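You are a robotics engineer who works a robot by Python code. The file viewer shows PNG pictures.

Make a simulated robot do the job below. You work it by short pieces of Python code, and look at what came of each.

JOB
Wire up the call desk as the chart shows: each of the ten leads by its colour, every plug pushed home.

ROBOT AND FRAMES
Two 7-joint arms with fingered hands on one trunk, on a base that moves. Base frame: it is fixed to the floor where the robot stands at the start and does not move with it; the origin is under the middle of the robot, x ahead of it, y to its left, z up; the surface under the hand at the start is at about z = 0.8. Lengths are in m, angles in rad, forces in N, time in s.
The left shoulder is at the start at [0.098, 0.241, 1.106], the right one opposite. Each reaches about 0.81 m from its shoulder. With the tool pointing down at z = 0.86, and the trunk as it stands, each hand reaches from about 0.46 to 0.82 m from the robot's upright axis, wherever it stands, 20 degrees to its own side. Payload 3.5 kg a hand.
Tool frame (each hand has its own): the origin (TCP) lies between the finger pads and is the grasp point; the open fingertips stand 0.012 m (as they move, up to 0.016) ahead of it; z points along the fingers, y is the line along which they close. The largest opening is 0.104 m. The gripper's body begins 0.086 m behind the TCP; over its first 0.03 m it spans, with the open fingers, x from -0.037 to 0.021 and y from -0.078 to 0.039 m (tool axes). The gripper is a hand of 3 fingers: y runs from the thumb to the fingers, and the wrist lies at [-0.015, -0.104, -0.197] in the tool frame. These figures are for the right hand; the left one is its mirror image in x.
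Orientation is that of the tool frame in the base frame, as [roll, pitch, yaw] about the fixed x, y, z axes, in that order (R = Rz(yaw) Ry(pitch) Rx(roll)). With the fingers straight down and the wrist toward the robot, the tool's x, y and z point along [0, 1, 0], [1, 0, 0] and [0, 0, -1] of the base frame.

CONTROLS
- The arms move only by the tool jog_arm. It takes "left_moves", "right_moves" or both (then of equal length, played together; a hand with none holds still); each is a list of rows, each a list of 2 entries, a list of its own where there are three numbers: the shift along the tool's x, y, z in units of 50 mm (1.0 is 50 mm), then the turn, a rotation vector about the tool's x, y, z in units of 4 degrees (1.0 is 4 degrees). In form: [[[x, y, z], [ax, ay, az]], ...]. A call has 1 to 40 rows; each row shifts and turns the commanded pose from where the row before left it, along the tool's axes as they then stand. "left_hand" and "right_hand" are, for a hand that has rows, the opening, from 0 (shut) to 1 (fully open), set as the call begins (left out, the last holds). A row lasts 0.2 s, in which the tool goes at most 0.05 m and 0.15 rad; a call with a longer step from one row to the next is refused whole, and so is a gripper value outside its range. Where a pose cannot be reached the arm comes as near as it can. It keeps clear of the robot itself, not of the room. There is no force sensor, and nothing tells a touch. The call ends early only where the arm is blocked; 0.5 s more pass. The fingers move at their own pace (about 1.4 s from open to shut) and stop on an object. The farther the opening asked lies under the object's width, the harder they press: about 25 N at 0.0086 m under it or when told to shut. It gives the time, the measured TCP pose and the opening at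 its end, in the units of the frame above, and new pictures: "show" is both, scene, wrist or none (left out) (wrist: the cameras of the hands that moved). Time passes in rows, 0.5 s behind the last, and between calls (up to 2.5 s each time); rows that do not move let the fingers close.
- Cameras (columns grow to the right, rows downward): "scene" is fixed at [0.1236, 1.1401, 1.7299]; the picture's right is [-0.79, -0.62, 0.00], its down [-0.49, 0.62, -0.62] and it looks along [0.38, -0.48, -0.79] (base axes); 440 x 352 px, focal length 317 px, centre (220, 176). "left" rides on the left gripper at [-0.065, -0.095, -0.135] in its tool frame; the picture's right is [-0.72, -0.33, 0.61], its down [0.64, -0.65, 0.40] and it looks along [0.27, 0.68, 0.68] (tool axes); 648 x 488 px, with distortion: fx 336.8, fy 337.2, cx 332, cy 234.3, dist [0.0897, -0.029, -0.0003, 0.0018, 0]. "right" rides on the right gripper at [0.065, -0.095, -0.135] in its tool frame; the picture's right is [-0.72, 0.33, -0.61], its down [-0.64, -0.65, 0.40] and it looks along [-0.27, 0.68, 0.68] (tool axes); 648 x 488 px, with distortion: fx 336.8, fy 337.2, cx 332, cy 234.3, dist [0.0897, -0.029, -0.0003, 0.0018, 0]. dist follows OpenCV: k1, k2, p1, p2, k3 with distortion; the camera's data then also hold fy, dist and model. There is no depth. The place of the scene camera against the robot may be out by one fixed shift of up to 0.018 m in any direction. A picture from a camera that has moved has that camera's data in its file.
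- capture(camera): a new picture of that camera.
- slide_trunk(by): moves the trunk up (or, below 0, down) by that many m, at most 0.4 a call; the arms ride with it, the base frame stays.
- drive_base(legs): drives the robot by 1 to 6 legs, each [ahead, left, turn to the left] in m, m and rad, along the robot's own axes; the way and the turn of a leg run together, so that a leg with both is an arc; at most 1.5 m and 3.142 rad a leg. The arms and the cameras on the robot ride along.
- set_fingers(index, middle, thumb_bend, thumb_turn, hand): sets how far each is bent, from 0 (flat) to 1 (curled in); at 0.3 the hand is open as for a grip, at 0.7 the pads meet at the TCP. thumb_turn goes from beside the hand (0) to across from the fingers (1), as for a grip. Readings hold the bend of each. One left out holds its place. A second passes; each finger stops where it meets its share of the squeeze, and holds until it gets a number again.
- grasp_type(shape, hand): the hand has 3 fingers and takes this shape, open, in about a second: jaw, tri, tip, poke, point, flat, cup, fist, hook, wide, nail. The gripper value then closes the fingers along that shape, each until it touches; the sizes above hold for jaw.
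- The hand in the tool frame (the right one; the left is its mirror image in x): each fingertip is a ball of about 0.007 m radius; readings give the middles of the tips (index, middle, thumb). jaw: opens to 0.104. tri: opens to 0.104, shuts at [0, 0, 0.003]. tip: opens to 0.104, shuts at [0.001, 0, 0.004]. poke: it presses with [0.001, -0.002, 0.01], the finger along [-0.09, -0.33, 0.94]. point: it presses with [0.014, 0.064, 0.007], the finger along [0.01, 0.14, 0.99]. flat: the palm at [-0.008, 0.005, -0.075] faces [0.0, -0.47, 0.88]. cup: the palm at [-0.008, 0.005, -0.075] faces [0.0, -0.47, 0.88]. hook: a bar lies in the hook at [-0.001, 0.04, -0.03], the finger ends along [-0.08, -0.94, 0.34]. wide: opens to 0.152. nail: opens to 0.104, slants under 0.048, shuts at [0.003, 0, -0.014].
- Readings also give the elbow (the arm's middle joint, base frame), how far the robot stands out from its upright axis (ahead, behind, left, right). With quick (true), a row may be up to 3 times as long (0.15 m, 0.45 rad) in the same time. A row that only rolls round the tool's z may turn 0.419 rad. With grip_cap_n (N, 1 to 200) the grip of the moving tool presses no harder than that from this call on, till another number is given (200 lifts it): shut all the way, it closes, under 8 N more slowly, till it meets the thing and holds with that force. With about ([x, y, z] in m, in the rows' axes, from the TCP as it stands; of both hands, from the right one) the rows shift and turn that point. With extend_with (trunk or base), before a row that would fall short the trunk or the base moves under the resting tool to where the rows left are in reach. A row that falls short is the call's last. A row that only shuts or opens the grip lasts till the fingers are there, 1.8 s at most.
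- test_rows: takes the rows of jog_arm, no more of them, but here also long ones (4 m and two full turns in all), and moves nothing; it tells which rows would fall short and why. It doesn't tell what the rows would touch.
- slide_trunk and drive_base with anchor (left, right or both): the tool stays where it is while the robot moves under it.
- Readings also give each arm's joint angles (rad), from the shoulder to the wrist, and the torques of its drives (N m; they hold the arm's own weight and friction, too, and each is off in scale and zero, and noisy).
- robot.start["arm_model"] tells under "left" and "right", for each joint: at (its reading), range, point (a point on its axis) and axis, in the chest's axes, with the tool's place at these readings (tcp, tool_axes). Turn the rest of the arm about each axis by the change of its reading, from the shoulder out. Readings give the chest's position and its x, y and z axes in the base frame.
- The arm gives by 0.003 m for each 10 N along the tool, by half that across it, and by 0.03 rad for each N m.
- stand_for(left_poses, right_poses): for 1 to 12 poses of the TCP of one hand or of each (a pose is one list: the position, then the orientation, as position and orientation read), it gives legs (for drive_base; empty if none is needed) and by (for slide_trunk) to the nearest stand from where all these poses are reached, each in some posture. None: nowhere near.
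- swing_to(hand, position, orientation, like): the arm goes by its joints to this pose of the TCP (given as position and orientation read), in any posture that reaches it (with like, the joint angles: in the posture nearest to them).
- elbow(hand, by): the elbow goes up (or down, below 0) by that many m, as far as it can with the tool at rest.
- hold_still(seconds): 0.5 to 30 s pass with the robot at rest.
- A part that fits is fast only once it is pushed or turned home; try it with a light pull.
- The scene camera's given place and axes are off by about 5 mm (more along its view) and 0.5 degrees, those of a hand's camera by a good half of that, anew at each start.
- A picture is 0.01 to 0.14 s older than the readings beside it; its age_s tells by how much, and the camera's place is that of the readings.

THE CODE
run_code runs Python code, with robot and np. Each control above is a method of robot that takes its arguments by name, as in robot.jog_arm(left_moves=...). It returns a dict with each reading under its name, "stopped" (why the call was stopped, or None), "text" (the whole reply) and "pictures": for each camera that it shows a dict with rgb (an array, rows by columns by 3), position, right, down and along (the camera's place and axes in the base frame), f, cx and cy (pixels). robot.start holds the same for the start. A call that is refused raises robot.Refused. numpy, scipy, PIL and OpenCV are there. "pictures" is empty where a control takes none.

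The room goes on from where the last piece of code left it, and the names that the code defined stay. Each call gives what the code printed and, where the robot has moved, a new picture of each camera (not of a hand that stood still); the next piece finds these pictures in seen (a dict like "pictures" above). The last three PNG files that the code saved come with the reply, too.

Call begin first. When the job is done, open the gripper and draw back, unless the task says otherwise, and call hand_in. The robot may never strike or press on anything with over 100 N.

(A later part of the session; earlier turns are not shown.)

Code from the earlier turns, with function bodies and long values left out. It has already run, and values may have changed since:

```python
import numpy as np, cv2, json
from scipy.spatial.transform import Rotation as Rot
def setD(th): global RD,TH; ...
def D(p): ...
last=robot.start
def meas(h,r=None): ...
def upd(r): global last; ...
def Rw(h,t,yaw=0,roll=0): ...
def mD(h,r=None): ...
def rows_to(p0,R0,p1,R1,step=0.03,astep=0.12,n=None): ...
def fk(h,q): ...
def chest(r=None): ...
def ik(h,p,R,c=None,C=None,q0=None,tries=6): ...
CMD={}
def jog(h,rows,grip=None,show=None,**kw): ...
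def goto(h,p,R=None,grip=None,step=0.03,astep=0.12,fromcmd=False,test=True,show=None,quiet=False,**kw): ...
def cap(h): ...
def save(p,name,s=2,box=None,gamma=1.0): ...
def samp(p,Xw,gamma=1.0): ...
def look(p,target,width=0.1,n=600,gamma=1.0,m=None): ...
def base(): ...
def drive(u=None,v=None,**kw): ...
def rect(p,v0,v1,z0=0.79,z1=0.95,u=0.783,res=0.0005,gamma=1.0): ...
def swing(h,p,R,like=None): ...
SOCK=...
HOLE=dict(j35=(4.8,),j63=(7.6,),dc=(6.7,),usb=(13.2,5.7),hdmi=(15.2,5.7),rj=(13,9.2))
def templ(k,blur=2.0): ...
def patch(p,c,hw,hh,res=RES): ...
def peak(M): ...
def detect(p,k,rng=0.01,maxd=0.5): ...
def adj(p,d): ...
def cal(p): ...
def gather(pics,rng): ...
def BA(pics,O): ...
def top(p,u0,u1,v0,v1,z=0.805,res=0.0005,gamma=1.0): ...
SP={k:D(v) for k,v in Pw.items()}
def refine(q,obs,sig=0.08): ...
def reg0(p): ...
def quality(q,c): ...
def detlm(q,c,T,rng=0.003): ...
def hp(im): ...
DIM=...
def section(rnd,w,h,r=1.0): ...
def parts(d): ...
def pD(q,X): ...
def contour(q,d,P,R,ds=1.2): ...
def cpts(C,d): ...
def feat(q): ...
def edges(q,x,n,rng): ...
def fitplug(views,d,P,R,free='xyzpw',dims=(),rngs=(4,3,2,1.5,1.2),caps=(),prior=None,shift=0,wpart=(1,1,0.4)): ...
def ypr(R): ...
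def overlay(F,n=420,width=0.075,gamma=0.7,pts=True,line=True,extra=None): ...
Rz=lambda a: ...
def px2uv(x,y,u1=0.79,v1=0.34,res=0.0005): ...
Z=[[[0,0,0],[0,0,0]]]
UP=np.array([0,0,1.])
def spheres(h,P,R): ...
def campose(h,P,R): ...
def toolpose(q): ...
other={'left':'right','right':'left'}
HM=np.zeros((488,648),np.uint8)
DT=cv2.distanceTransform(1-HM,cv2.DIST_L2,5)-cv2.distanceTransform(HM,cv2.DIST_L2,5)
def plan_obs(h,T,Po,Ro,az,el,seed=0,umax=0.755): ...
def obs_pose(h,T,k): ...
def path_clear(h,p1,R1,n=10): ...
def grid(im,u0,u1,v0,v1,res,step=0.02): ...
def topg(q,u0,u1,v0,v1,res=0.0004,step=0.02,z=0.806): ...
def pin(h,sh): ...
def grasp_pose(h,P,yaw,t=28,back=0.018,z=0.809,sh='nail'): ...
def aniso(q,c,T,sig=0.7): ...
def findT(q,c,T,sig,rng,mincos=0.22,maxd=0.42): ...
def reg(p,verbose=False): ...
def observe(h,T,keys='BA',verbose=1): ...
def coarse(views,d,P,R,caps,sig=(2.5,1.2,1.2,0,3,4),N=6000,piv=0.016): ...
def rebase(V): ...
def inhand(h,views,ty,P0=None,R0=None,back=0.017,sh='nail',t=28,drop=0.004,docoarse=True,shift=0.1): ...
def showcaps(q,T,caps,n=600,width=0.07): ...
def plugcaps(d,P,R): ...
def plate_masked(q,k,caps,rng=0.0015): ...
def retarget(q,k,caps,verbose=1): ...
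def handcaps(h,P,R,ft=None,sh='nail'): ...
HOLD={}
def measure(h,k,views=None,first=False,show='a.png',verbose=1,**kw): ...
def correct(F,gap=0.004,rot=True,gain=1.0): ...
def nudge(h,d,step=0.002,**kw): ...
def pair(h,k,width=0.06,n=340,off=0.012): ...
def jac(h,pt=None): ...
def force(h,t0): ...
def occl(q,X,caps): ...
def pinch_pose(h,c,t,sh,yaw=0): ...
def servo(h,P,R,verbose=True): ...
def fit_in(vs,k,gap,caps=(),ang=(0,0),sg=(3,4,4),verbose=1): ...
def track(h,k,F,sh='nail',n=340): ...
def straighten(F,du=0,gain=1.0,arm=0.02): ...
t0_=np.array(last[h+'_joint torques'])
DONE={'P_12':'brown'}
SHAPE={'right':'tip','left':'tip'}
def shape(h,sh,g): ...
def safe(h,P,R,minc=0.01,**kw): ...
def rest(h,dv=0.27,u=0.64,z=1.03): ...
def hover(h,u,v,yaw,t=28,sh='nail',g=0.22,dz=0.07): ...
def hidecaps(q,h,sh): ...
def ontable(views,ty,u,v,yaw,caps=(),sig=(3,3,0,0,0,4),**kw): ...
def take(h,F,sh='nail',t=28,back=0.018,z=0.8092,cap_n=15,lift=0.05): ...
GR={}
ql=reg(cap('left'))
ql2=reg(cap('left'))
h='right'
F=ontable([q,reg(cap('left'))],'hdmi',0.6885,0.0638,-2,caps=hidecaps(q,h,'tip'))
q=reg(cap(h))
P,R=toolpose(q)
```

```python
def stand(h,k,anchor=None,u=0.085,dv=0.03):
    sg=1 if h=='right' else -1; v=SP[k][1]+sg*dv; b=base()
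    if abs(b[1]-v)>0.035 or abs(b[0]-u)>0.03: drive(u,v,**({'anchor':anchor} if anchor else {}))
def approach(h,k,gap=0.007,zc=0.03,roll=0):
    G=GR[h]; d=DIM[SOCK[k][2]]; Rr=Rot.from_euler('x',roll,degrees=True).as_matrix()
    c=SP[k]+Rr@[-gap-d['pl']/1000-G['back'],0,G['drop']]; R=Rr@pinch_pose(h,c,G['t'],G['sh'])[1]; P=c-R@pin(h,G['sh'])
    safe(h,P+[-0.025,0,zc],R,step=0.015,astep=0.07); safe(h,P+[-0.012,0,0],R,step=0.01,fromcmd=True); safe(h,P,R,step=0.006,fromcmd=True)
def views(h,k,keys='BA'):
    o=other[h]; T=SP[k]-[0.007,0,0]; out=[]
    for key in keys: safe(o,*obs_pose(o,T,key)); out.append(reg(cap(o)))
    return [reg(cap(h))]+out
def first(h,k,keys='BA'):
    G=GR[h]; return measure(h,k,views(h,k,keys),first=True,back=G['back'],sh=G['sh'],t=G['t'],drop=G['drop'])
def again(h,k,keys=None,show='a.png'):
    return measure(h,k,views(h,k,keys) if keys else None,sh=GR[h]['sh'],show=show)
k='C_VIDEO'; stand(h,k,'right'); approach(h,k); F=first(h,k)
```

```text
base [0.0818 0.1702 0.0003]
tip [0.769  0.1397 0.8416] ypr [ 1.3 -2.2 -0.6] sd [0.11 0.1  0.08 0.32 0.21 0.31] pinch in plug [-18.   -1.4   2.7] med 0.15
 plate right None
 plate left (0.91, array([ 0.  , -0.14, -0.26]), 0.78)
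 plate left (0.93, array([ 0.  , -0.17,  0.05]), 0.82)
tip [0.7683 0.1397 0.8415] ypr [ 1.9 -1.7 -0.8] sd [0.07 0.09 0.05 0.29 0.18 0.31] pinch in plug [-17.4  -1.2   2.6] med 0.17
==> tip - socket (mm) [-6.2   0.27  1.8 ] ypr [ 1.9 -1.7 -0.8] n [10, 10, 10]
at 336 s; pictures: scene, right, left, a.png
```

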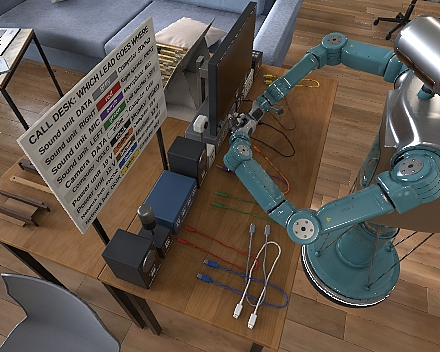

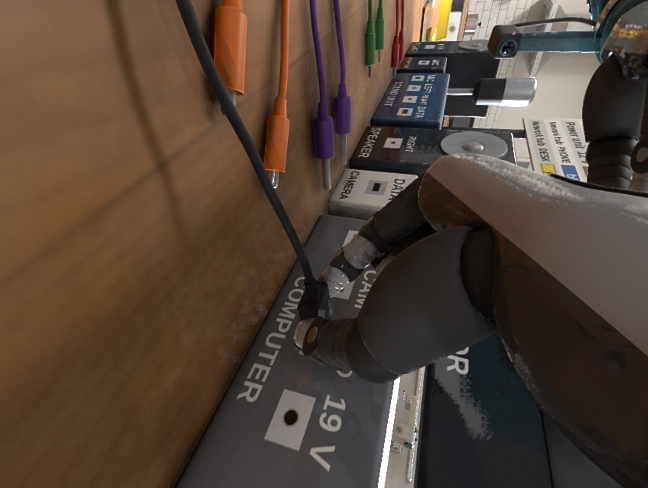

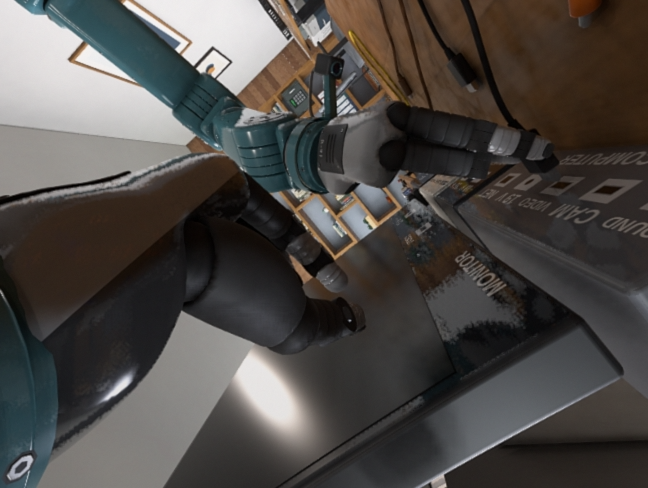

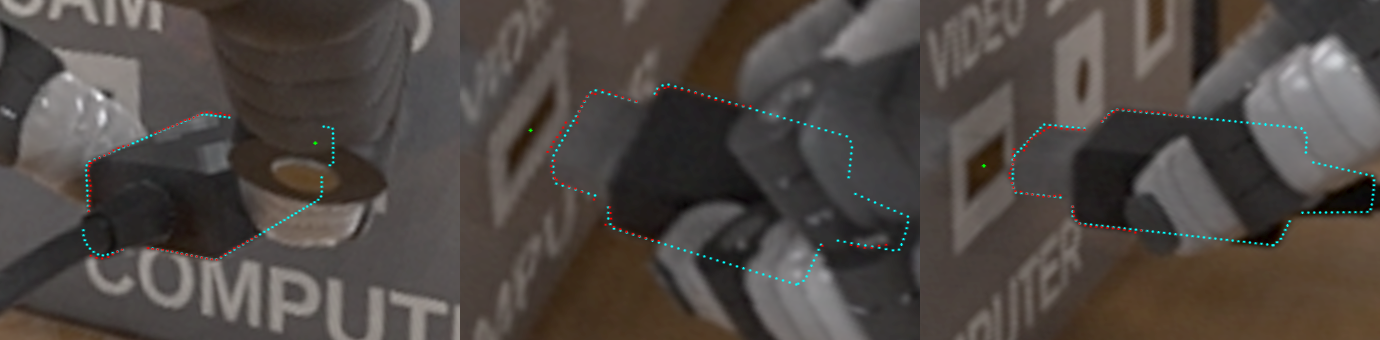

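```python
def redim(F,ty,dims):
    G=fitplug(F['views'],DIM[ty],F['P'],F['R'],free='xyzpw' if DIM[ty]['round'] else 'xyzrpw',dims=dims,caps=F['caps'],rngs=(2,1.5,1.2,1.2),shift=0.1)
    print({a:round(float(G['d'][a]),2) for a in dims},G['sd'][-len(dims):].round(2),'tip',((G['P']+G['R'][:,0]*G['d']['pl']/1000-SP[F['k']])*1000).round(2),ypr(G['R'])); return G
G=redim(F,'hdmi',('L','w','h','pl','pw','ph'))
correct(F,0.005); F=again(h,k,'BA'); G=redim(F,'hdmi',('L','w','h','pl','pw','ph'))
```

```text
{'L': 26.32, 'w': 18.71, 'h': 10.4, 'pl': 8.99, 'pw': 14.25, 'ph': 4.37} [0.23 0.12 0.08 0.13 0.33 0.23] tip [-6.2   0.25  1.85] [ 1.5 -2.  -1.2]
tip [0.769  0.14   0.8392] ypr [ 0.2 -0.2 -0.2] sd [0.24 0.24 0.14 0.31 0.21 0.32] pinch in plug [-16.9  -1.5   2.6] med 0.11
 plate right None
 plate left (0.87, array([ 0.  , -0.3 , -0.34]), 0.83)
 plate left (0.92, array([ 0.  , -0.26,  0.03]), 0.81)
tip [0.7693 0.14   0.839 ] ypr [ 0.6  0.3 -0.1] sd [0.08 0.09 0.06 0.3  0.19 0.31] pinch in plug [-17.2  -1.2   2.6] med 0.19
==> tip - socket (mm) [-5.24  0.55 -0.68] ypr [ 0.6  0.3 -0.1] n [11, 10, 11]
{'L': 25.8, 'w': 19.03, 'h': 10.32, 'pl': 9.76, 'pw': 13.24, 'ph': 5.23} [0.22 0.13 0.08 0.13 0.39 0.3 ] tip [-4.5   0.47 -0.54] [-0.  -0.3 -0.3]
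at 340 s; pictures: scene, a.png
```

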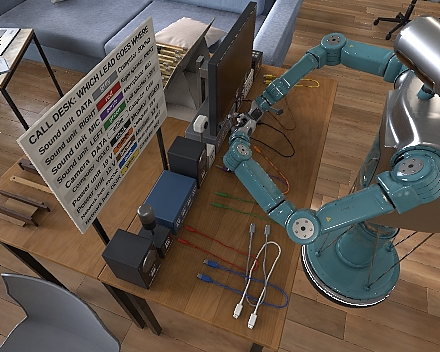

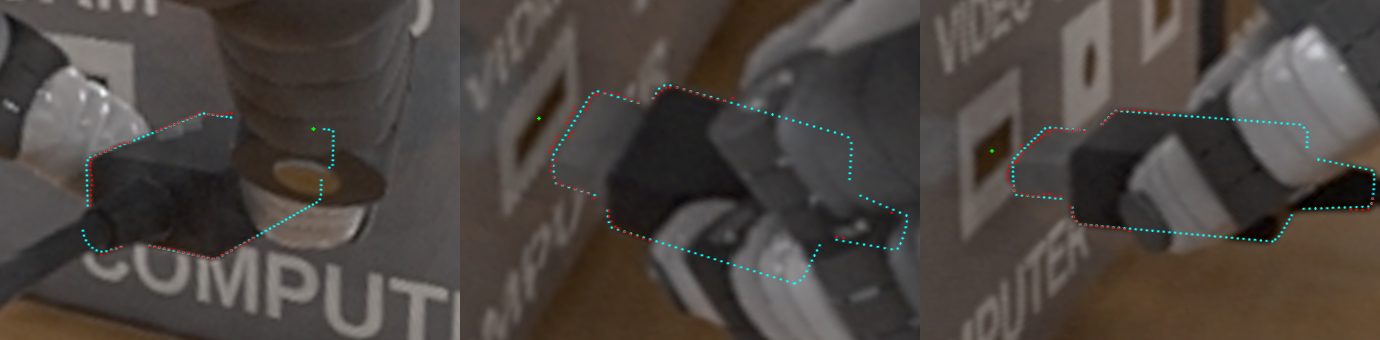

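```python
DIM['hdmi'].update(L=26.4,w=19,h=10.3,pl=9.2,pw=13.9,ph=4.6)
def centre(F,gap=0.0025,tol=0.3,n=3):
    """carry the fitted tip along by the holding hand's own camera"""
    h,k=F['h'],F['k']; P0,R0=F['tool']; L=R0.T@(F['tip']-P0); e=(SP[k]-[gap,0,0]-F['tip'])*1000
    for i in range(n):
        nudge(h,e if i==0 else e*[0,0.9,0.9],step=0.0015)
        Ps=[toolpose(reg(cap(h))) for _ in range(2)]; e=(SP[k]-[gap,0,0]-np.mean([P+R@L for P,R in Ps],0))*1000; print('  left to go',e.round(2))
        if np.abs(e[1:]).max()<tol: break
    return e
def start(h,k,e,depth=4.5,gap=2.5):
    global t0_
    t0_=np.array(last[h+'_joint torques']); nudge(h,[gap+e[0]+depth,e[1]*0.7,e[2]*0.7],step=0.0015)
    F=track(h,k,dict(gap=DIM[SOCK[k][2]]['pl']/1000-0.003,ang=(0,0)),GR[h]['sh']); F['h']=h; return F
e=centre(F); F=start(h,k,e); save(F['im'],'a.png',1.5)
```

```text
left to go [ 0.31 -0.11 -0.32]
  left to go [ 0.42 -0.23 -0.24]
tool-cmd [-0.2 -0.2  0.7] tips [  0.9  14.4   2.5   0.8 -15.9   3.6] F [ 5.9  0.3 -0.9]
    C_VIDEO gap 7.6 yaw,pitch [-0.3 -0.6] med 0.10
at 343 s; pictures: scene, right, a.png
```

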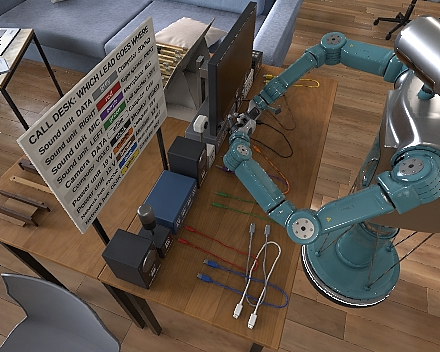

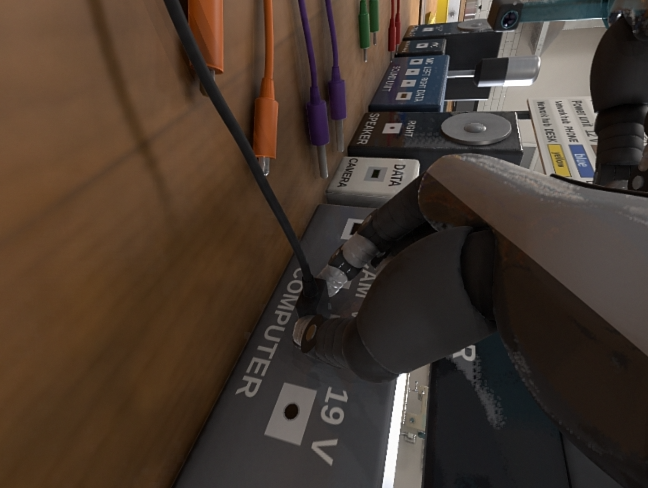

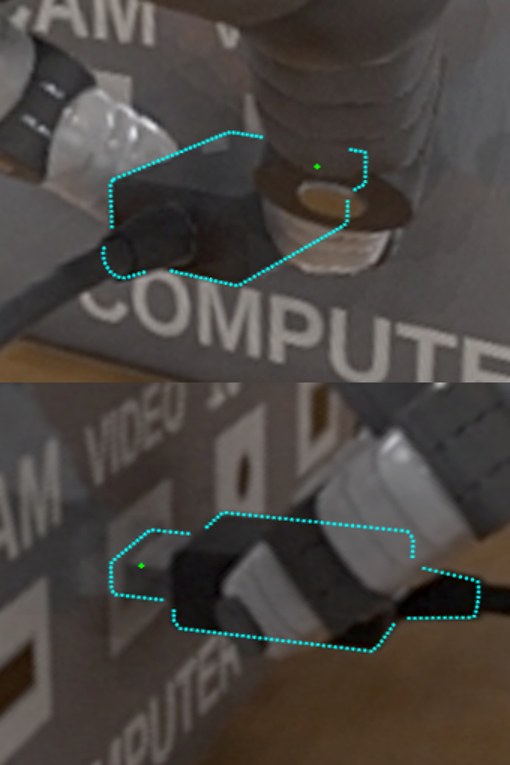

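```python
def track(h,k,F,sh='nail',n=280):
    vs=[reg(cap(h)),reg(cap(other[h]))]; P,R=toolpose(vs[0]); ft=np.array(last[h+'_fingertips']); caps=handcaps(h,P,R,ft,sh); f=force(h,t0_)
    F=fit_in(vs,k,F['gap'],caps,F['ang'],verbose=0); o=overlay(F,n,0.065,extra=SP[k],pts=False); F['im']=np.vstack([o[n//8:-n//8,:n],o[n//8:-n//8,n:]])
    F['h']=h;F['k']=k; F['f']=f; F['pinch']=F['R'].T@(P+R@ft[[0,2]].mean(0)-F['P'])*1000; F['sep']=np.linalg.norm(ft[0]-ft[2])*1000
    print(' gap %.1f'%(F['gap']*1000),'ang',F['ang'],'F',f,'give %.1f'%((CMD[h][0]-P)[0]*1000),'pinch',F['pinch'].round(1),'sep %.1f'%F['sep'],'x',(ft[[0,2],0]*1000).round(1),'med %.2f'%F['med'])
    return F
def straighten(F,du=0,gain=1.0,arm=0.02):
    e=np.clip(F['R'][:,0]*(F['gap']+arm)*1000*gain,-1.8,1.8); nudge(F['h'],[du,e[1],e[2]],step=0.0012)
def strip(ims,name='a.png',n=5):
    if len(ims)>n: ims=[ims[int(round(i))] for i in np.linspace(0,len(ims)-1,n)]
    save(np.hstack(ims),name,1)
def push(F,sh='tip',step=2.0,n=12,fmax=26):
    ims=[]; home=0
    for i in range(n):
        g0=F['gap']; straighten(F,step if home==0 else 1.2,0.7); F=track(F['h'],F['k'],F,sh); ims.append(F['im'])
        if F['gap']<0.0011: home+=1
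        if home>=2 and g0-F['gap']<0.0004: break
        if abs(F['ang']).max()>7 or F['f'][0]>fmax or F['pinch'][0]>-11 or abs(F['pinch'][2])>6: print('HALT'); break
    F['home']=home>=2; strip(ims); return F
jog(h,Z,0.0,grip_cap_n=200); F=push(F)
```

```text
Traceback (most recent call last):
  File "code64", line 21, in <module>
    jog(h,Z,0.0,grip_cap_n=200); F=push(F)
                                   ~~~~^^^
  File "code64", line 16, in push
    g0=F['gap']; straighten(F,step if home==0 else 1.2,0.7); F=track(F['h'],F['k'],F,sh); ims.append(F['im'])
                                                                            ~^^^^^
KeyError: 'k'
at 344 s; pictures: scene
```

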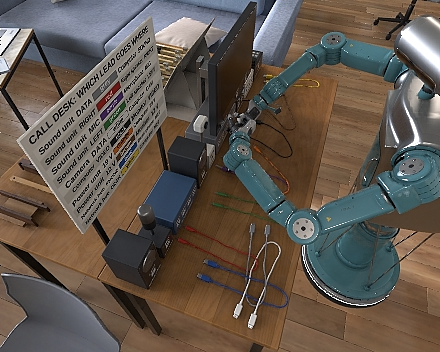

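```python
F=track(h,k,F,'tip'); F=push(F)
```

```text
gap 6.6 ang [-0.8  1.4] F [ 7.1  2.  -1. ] give 1.5 pinch [-16.5  -1.1   3.3] sep 28.8 x [ 1.9 -0.6] med 0.14
 gap 5.7 ang [0.7 0.9] F [10.6  1.9 -1.7] give 2.2 pinch [-16.2  -1.2   3.3] sep 28.8 x [ 1.9 -0.6] med 0.12
 gap 5.2 ang [ 0.2 -1. ] F [14.1  3.3 -2.9] give 3.3 pinch [-15.6  -1.1   3.5] sep 28.8 x [ 1.9 -0.6] med 0.09
 gap 2.5 ang [ 0.7 -0.6] F [12.   2.  -2.5] give 2.4 pinch [-16.1  -1.    3.1] sep 28.5 x [1.9 0.7] med 0.10
 gap 1.1 ang [ 0.3 -0.4] F [14.9  3.6 -3.2] give 2.8 pinch [-15.3  -0.9   2.7] sep 28.6 x [1.9 0.5] med 0.10
 gap 1.1 ang [ 0.8 -0.4] F [16.8  4.2 -2. ] give 3.7 pinch [-15.1  -0.9   2.8] sep 28.6 x [1.9 0.5] med 0.10
at 348 s; pictures: scene, right, a.png
```

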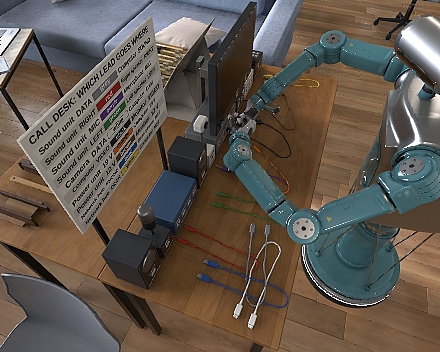

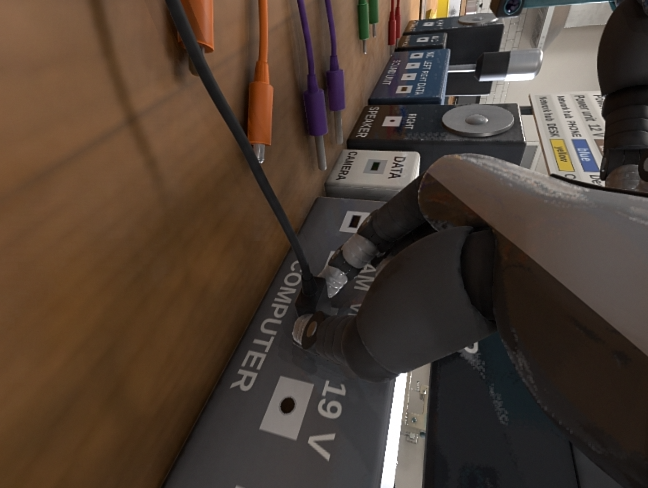

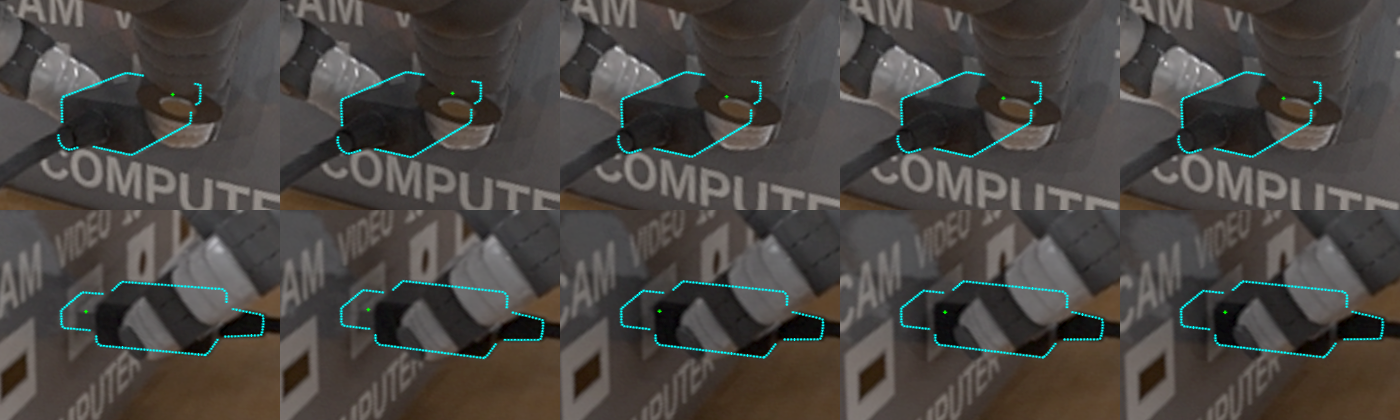

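```python
def pulltest(F,sh='tip',target=-4.5):
    h,k=F['h'],F['k']; f=F['f'][0]; g0=F['gap']
    nudge(h,[-max(0,f)*0.33,0,0]); F=track(h,k,F,sh); back=0
    for i in range(3):
        if F['f'][0]<target+1: break
        d=min(2.0,(F['f'][0]-target)*0.35); nudge(h,[-d,0,0]); back+=d; F=track(h,k,F,sh)
    print('pull moved it by %.1f mm'%((F['gap']-g0)*1000)); F['pulled']=F['gap']-g0
    return F
def release(h,k,g):
    jog(h,Z,g); nudge(h,[-4,0,10],step=0.005); nudge(h,[-20,0,12],step=0.01)
def inspect(h,k,keys='A',show='b.png'):
    vs=views(h,k,keys); caps=hidecaps(vs[0],h,SHAPE[h]); F=fit_in(vs,k,0.0007,caps,sg=(1,2,2)); F['k']=k; F['caps']=caps
    save(np.vstack([overlay(F,400,0.06,extra=SP[k],pts=False)[70:-70],np.hstack([look(q,SP[k]-[0.004,0,0],0.035,400,0.6,260)['rgb'] for q in vs])]),show,1); return F
for i in range(2): straighten(F,1.3,0.5); F=track(h,k,F,'tip')
F=pulltest(F); nudge(h,[1.5,0,0]); release(h,k,0.27); F=inspect(h,k,'BA'); G=redim(F,'hdmi',('L','w','h'))
```

```text
gap 1.0 ang [ 1.1 -0.3] F [19.7  4.  -1.8] give 4.6 pinch [-14.8  -0.8   2.9] sep 28.6 x [1.9 0.5] med 0.11
 gap 1.0 ang [ 0.8 -0.3] F [18.9  3.1 -0.4] give 5.5 pinch [-14.3  -0.4   3.1] sep 28.6 x [1.9 0.5] med 0.10
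 gap 1.0 ang [ 1.2 -0.4] F [6.4 1.3 0.2] give 0.5 pinch [-15.   -1.1   3.1] sep 27.6 x [0.8 0.5] med 0.12
 gap 1.0 ang [ 1.4 -0.4] F [1.5 0.2 0.5] give -0.8 pinch [-15.9  -1.9   3.1] sep 28.5 x [0.8 0.5] med 0.10
 gap 1.1 ang [-0.2  1. ] F [ 2.  -0.1  2.7] give -1.6 pinch [-17.1  -1.8   2.3] sep 28.5 x [0.8 0.5] med 0.07
 gap 1.2 ang [-2.8 -0.5] F [-2.8 -0.3  1.1] give -3.0 pinch [-17.7  -1.1   1.8] sep 30.3 x [2.5 0.5] med 0.16
pull moved it by 0.2 mm
    C_VIDEO gap 1.0 yaw,pitch [-2.   0.6] med 0.15
{'L': 28.24, 'w': 16.88, 'h': 11.17} [0.23 0.2  0.14] tip [ 9.49 -2.42  1.87] [-4.6 -1.5  3.8]
at 361 s; pictures: scene, right, b.png
```

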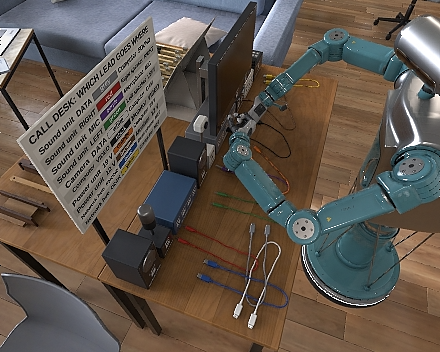

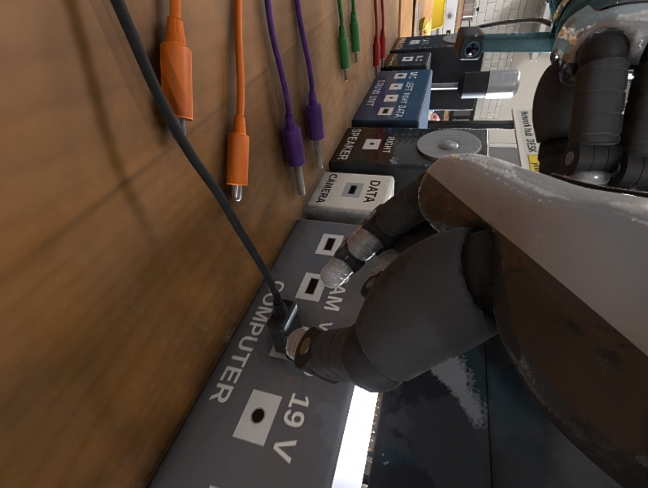

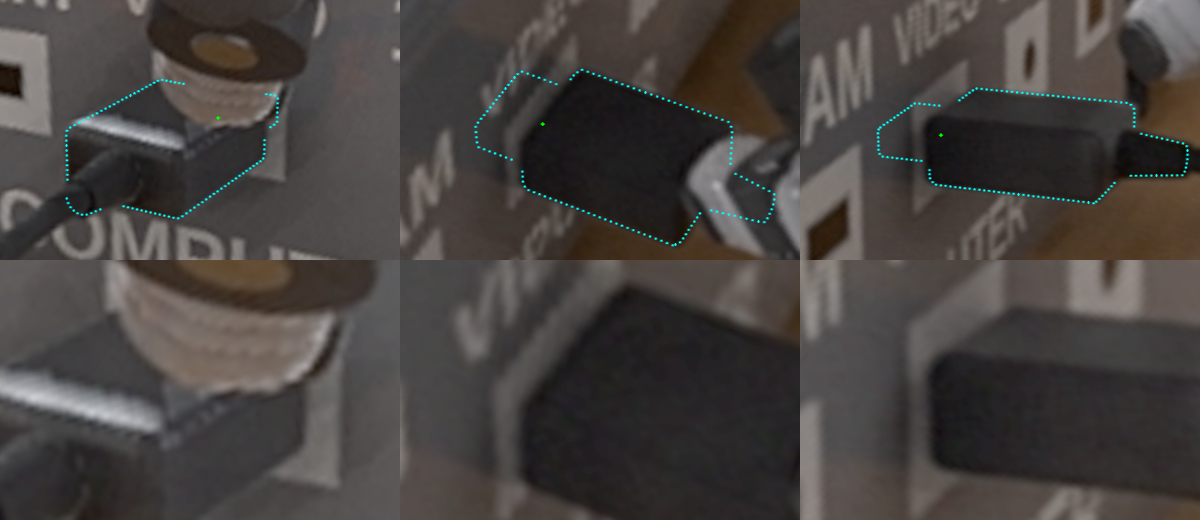

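```python
DONE['C_VIDEO']='black'
def away(h):
    o=other[h]; sg=1 if o=='left' else -1; P=mD(o)[0]
    safe(o,[0.67,P[1]+sg*0.08,max(P[2],1.02)],Rw(o,55,-15*sg)); P=mD(h)[0]; safe(h,[0.67,P[1],max(0.93,P[2]+0.03)],Rw(h,40,0))
def mosaic(qs,u0=0.36,u1=0.79,v0=-0.4,v1=0.3,res=0.0007):
    vs,us=np.meshgrid(np.arange(v1,v0,-res),np.arange(u1,u0,-res)); X=np.stack([us,vs,np.full_like(vs,0.804)],-1)@RD.T
    best=np.zeros(vs.shape); out=np.zeros(vs.shape+(3,),np.uint8)
    for q in qs:
        m=dict(q); hm=cv2.dilate(HM,np.ones((45,45),np.uint8)) if 0 else (DT<14).astype(np.uint8)
        if q['h']=='left': hm=np.roll(hm[:,::-1],16,1)
        m['rgb']=(1-hm)*255; ok=samp(m,X)>200; dd=X-q['position']; w=ok*(-dd[...,2])/np.linalg.norm(dd,axis=2)**2
        im=samp(q,X,0.7); s=w>best; out[s]=im[s]; best=np.maximum(best,w)
    return grid(out,u0,u1,v0,v1,res,0.05)
def overview(vs,h='right',z=1.02,u=0.64):
    qs=[]
    for v in vs: safe(h,[u,v,z],Rw(h,12,-10 if h=='right' else 10)); qs.append(reg(cap(h)))
    return qs
away(h); rest('left',0.25); drive(0.03,0.06)
qs=overview([0.08,-0.1,-0.24]); save(mosaic(qs,v1=0.4),'a.png',1)
```

```text
base [0.0326 0.064  0.0013]
at 372 s; pictures: scene, right, left, a.png
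```

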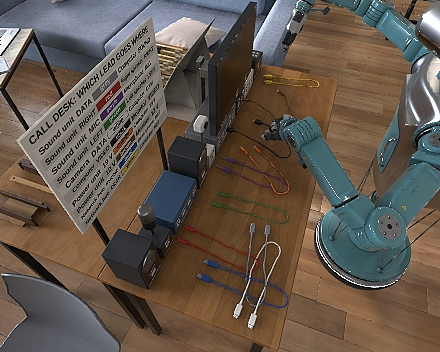

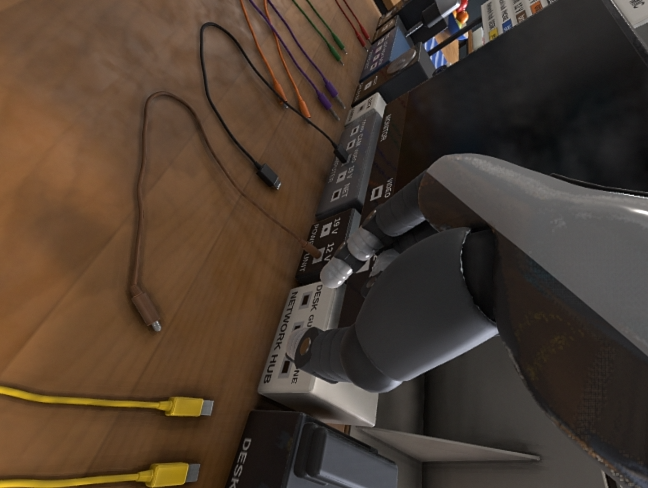

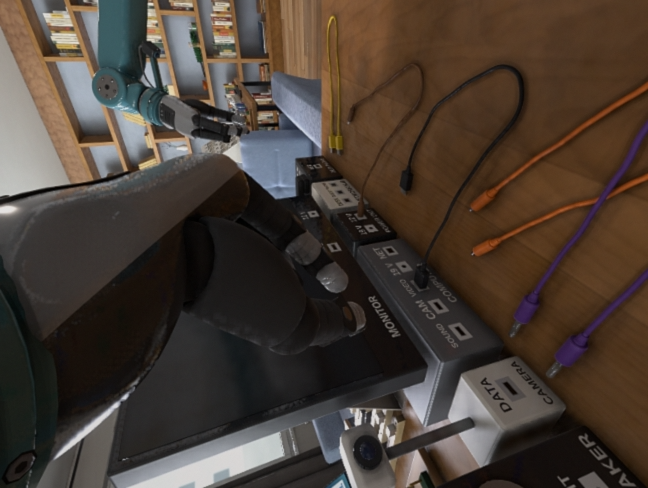

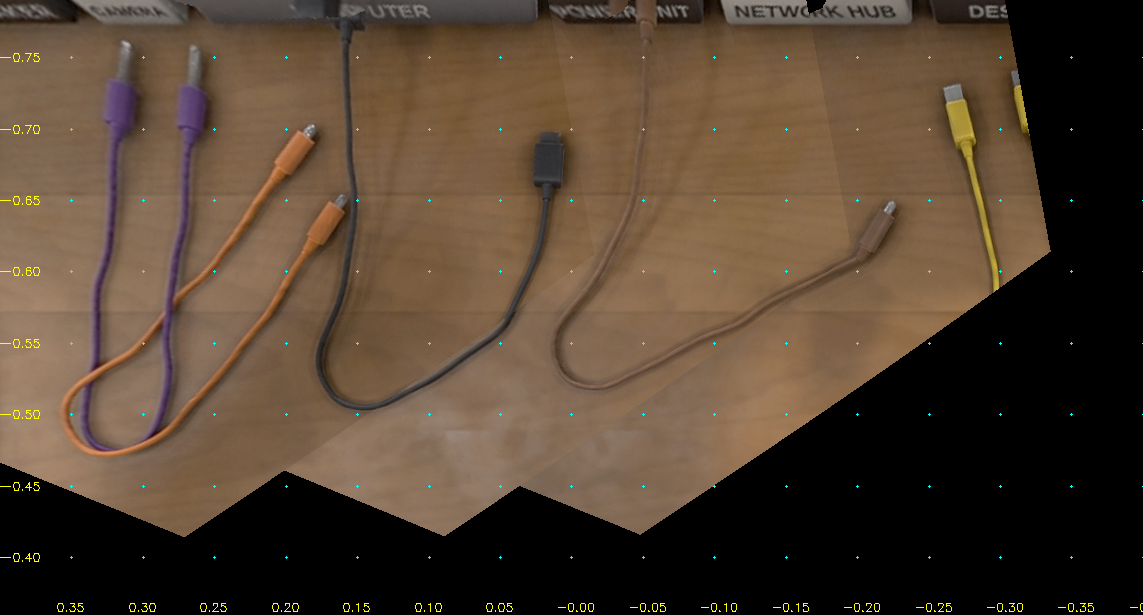

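```python
def pick(h,ty,u,v,yaw,sh=None,t=None,g=None,back=0.018,two=False,lift=0.05,show='b.png',dry=False):
    d=DIM[ty]; sh=sh or ('nail' if d['round'] else 'tip'); t=t or (28 if sh=='nail' else 45); g=g or (d['w']+(10 if sh=='nail' else 12))/104
    q=hover(h,u,v,yaw,t=t,sh=sh,g=g,dz=0.06)
    F=ontable([q]+([reg(cap(other[h]))] if two else []),ty,u,v,yaw,caps=hidecaps(q,h,sh))
    if show: save(overlay(F,360,pts=False)[50:-50],show,1)
    assert np.linalg.norm(F['P'][:2]-[u,v])<0.012 and F['med']<0.3,'fit doubtful'
    if not dry: take(h,F,sh=sh,t=t,back=back,z=0.8092 if sh=='nail' else 0.8078,lift=lift)
    return F
def carry(h,u,v,yaw,z,**kw):
    G=GR[h]; P,R=grasp_pose(h,[u,v,0],yaw,t=G['t'],back=G['back'],z=z,sh=G['sh']); kw.setdefault('step',0.02); kw.setdefault('astep',0.08); safe(h,P,R,**kw)
def lay(h,u,v,yaw,g):
    carry(h,u,v,yaw,0.83); carry(h,u,v,yaw,0.8105,step=0.006,fromcmd=True); jog(h,Z,g); nudge(h,[0,0,15],step=0.005); nudge(h,[0,0,45],step=0.015)
drive(-0.03,0.05)
F=pick(h,'hdmi',0.688,0.016,-1)
carry(h,0.58,-0.04,-25,0.86); carry(h,0.475,-0.07,-50,0.85); lay(h,0.475,-0.07,-50,0.3)
qs=overview([-0.08,0.1],u=0.58); save(mosaic(qs,v0=-0.3,v1=0.4),'a.png',1)
```

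```text
base [-0.0304  0.0478  0.0003]
hdmi [0.6869 0.0155 0.8052] [-4.  0.  0.] [0.07 0.05 0.2 ] 0.16
sep closed 30.2 lifted 29.9 [  0.4  13.7   3.5   0.4 -16.2   2.8]
at 398 s; pictures: scene, right, left, b.png, a.png
```

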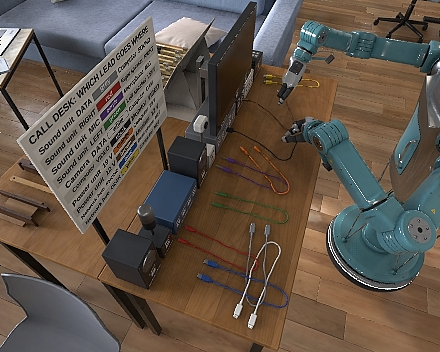

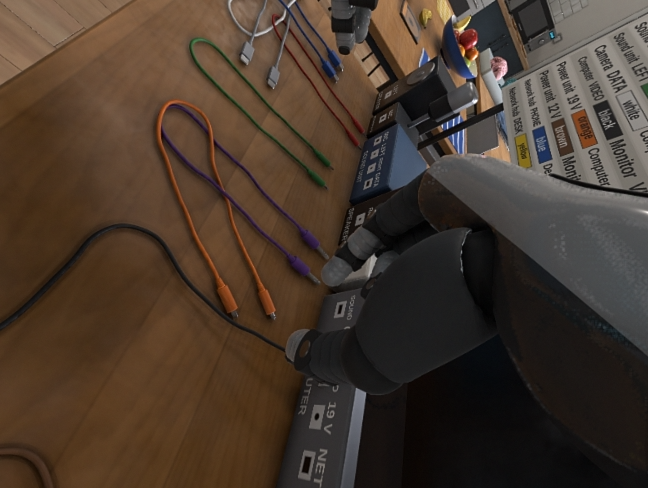

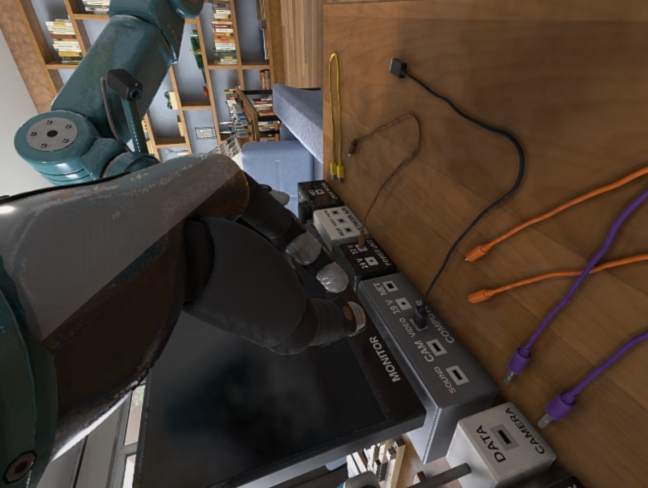

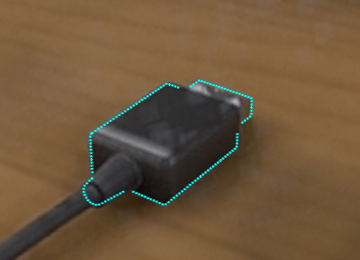

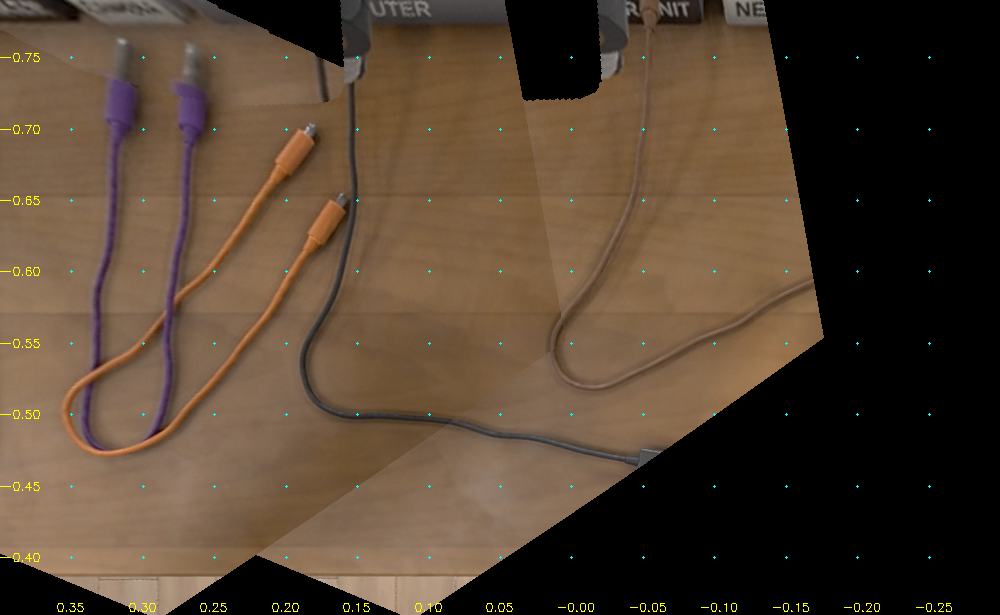

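```python
drive(0.06,0.1); rest('left',0.3)
F=pick(h,'dc',0.647,0.164,-35,g=0.185,lift=0.08,back=0.019)
carry(h,0.64,0.06,-20,0.89)
k='P_19'; stand(h,k,'right'); approach(h,k,roll=-8); F=first(h,k,'A')
```

```text
base [0.0578 0.1005 0.0023]
dc [0.6451 0.1639 0.8055] [-34.9   0.    0. ] [0.11 0.06 0.2 ] 0.25
sep closed 21.4 lifted 21.5 [  2.7   8.6 -13.2   0.4 -12.8 -13.7]
base [ 0.084   0.007  -0.0027]
tip [ 0.7691 -0.0178  0.8384] ypr [ 6.4 -2.2 -8.1] sd [0.1  0.15 0.09 0.27 0.42] pinch in plug [-19.5  -0.7   6. ] med 0.08
 plate right (0.52, array([ 0.  ,  1.28, -0.11]), 0.15)
 plate left (0.97, array([ 0.  , -0.41, -0.13]), 0.92)
tip [ 0.7693 -0.0177  0.8386] ypr [ 6.3 -2.7 -8.1] sd [0.09 0.11 0.08 0.3  0.37] pinch in plug [-19.6  -0.8   6. ] med 0.11
==> tip - socket (mm) [-5.32  1.08 -1.09] ypr [ 6.3 -2.7 -8.1] n [5, 7]
at 424 s; pictures: scene, right, left, b.png, a.png
```

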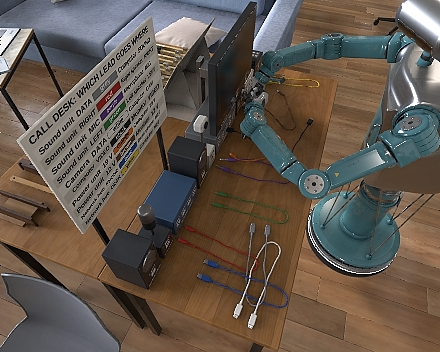

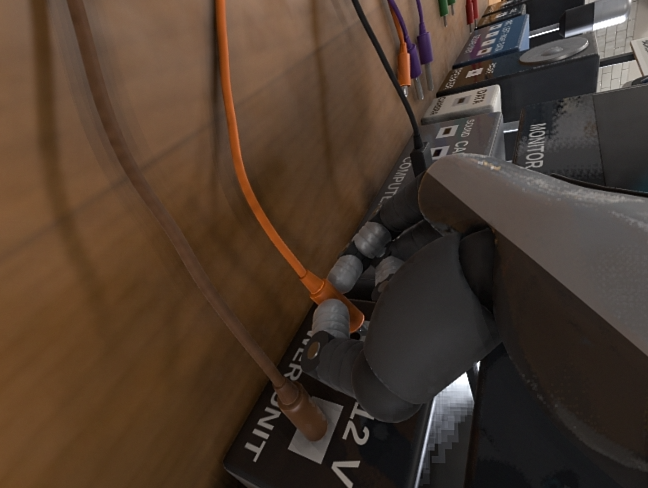

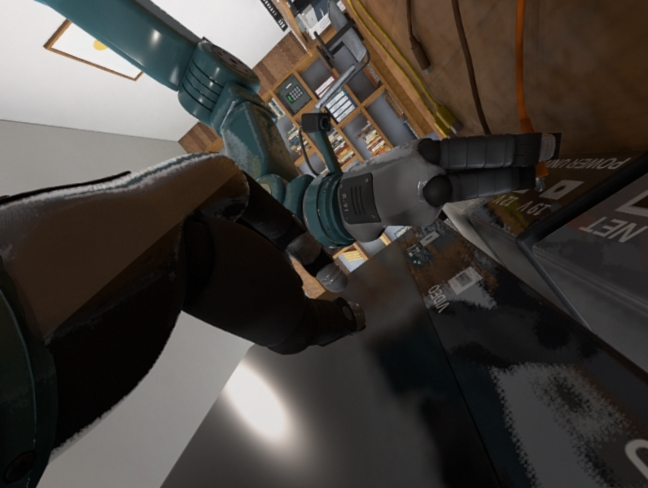

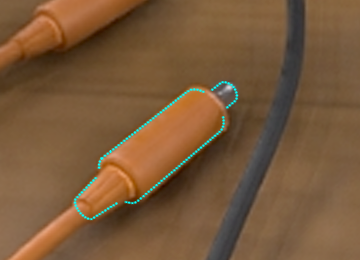

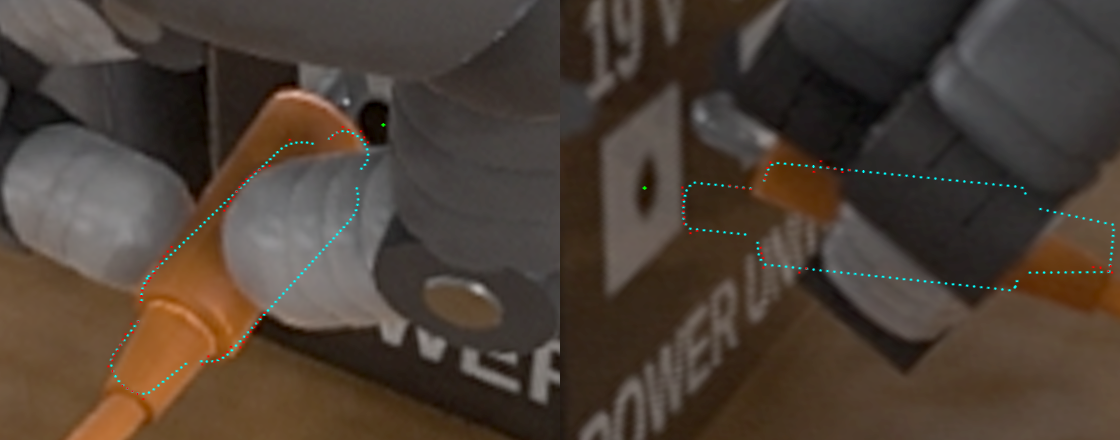

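```python
DIM['dc12']=dict(DIM['dc'],pw=4.6,ph=4.6); DIM['dc19']=dict(DIM['dc'],w=12,h=12,pw=5.5,ph=5.5,pl=9.3,L=27.3,s0=7.6,s1=5.2)
for kk,ty in (('P_12','dc12'),('M_12','dc12'),('P_19','dc19'),('C_19','dc19')): SOCK[kk]=SOCK[kk][:2]+(ty,)
HOLE['dc12']=HOLE['dc19']=HOLE['dc']
vs=F['views']; P,R=toolpose(vs[0]); c=P+R@pin(h,'nail'); R0=Rot.from_euler('ZY',[4,-22],degrees=True).as_matrix()
F=inhand(h,vs,'dc19',c+R0@[0.019,0,-0.004],R0); save(overlay(F,400,0.06,pts=False),'b.png',1)
nudge(h,[-25,0,0],step=0.008)
safe('left',[0.66,0.16,1.02],Rw('left',30,0)); ql=reg(cap('left')); save(mosaic([ql],v0=-0.1,v1=0.45,u0=0.44),'a.png',1)
```

```text
tip [ 0.7687 -0.0188  0.8491] ypr [  3.6 -21.2   0.1] sd [0.1  0.09 0.08 0.22 0.19] pinch in plug [-19.   -0.3   4.7] med 0.16
at 428 s; pictures: scene, right, left, b.png, a.png
```

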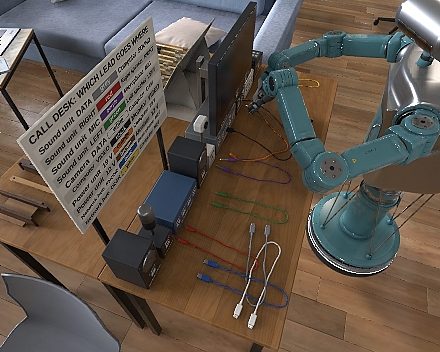

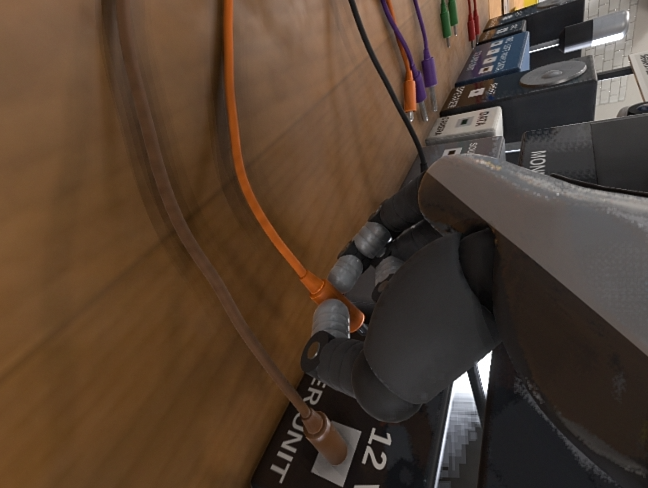

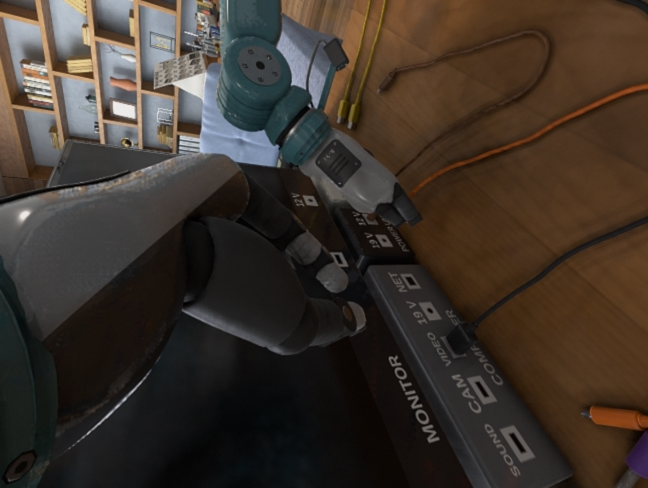

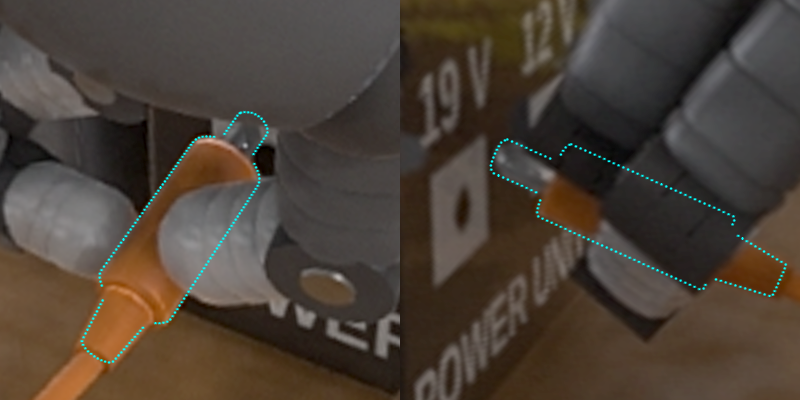

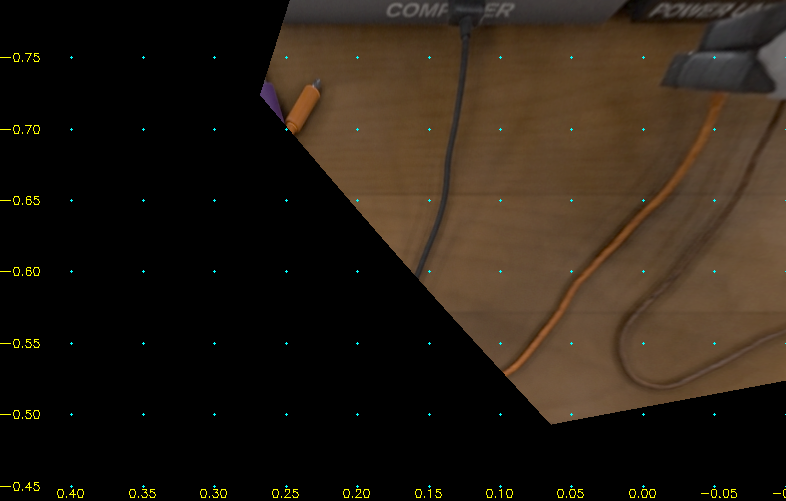

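```python
carry(h,0.715,0.015,0,0.835); carry(h,0.715,0.015,0,0.8095,step=0.005,fromcmd=True)
jog(h,Z,0.17); q0=reg(cap(h)); jog(h,Z,0.0,grip_cap_n=15); ims=[]
for dz in (0,12,22):
    if dz: nudge(h,[0,0,dz],step=0.004)
    q=reg(cap(h)); P,R=toolpose(q); ims.append(look(q,P+R@pin(h,'nail'),0.07,340,0.7)['rgb']); print(np.array(last[h+'_fingertips'])[[0,2]].ravel()*1000)
P,R=toolpose(q0); save(np.hstack([look(q0,P+R@pin(h,'nail'),0.07,340,0.7)['rgb']]+ims),'a.png',1)
```

```text
[  3.8   8.1 -14.    2.3 -12.7 -14.3]
[  4.7   4.5 -14.5   0.9  -9.7 -15.7]
[  6.3   4.7 -14.3   0.9  -9.7 -15.7]
at 437 s; pictures: scene, right, a.png
```

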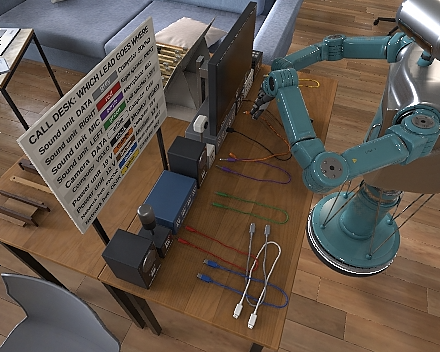

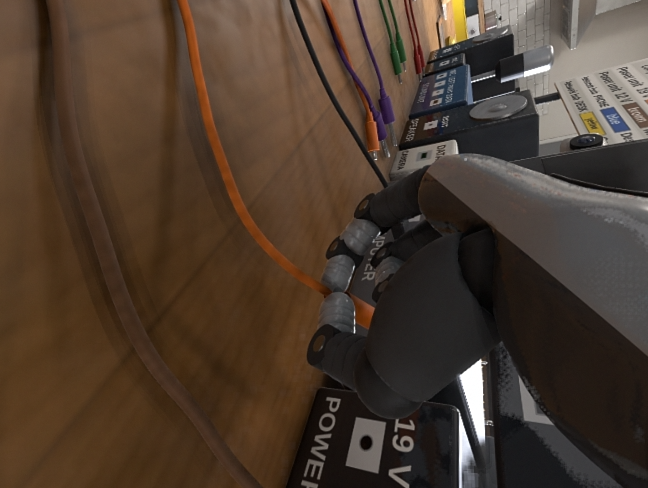

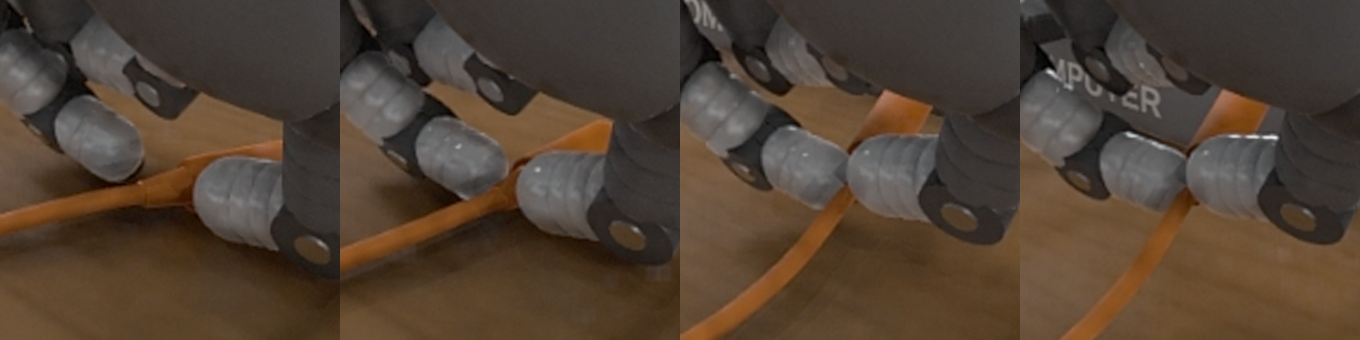

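```python
carry(h,0.685,0.025,-15,0.83); lay(h,0.685,0.025,-15,0.2)
q=reg(cap(h)); save(topg(q,0.62,0.76,-0.05,0.09),'a.png',1)
```

```text
at 444 s; pictures: scene, right, a.png
```

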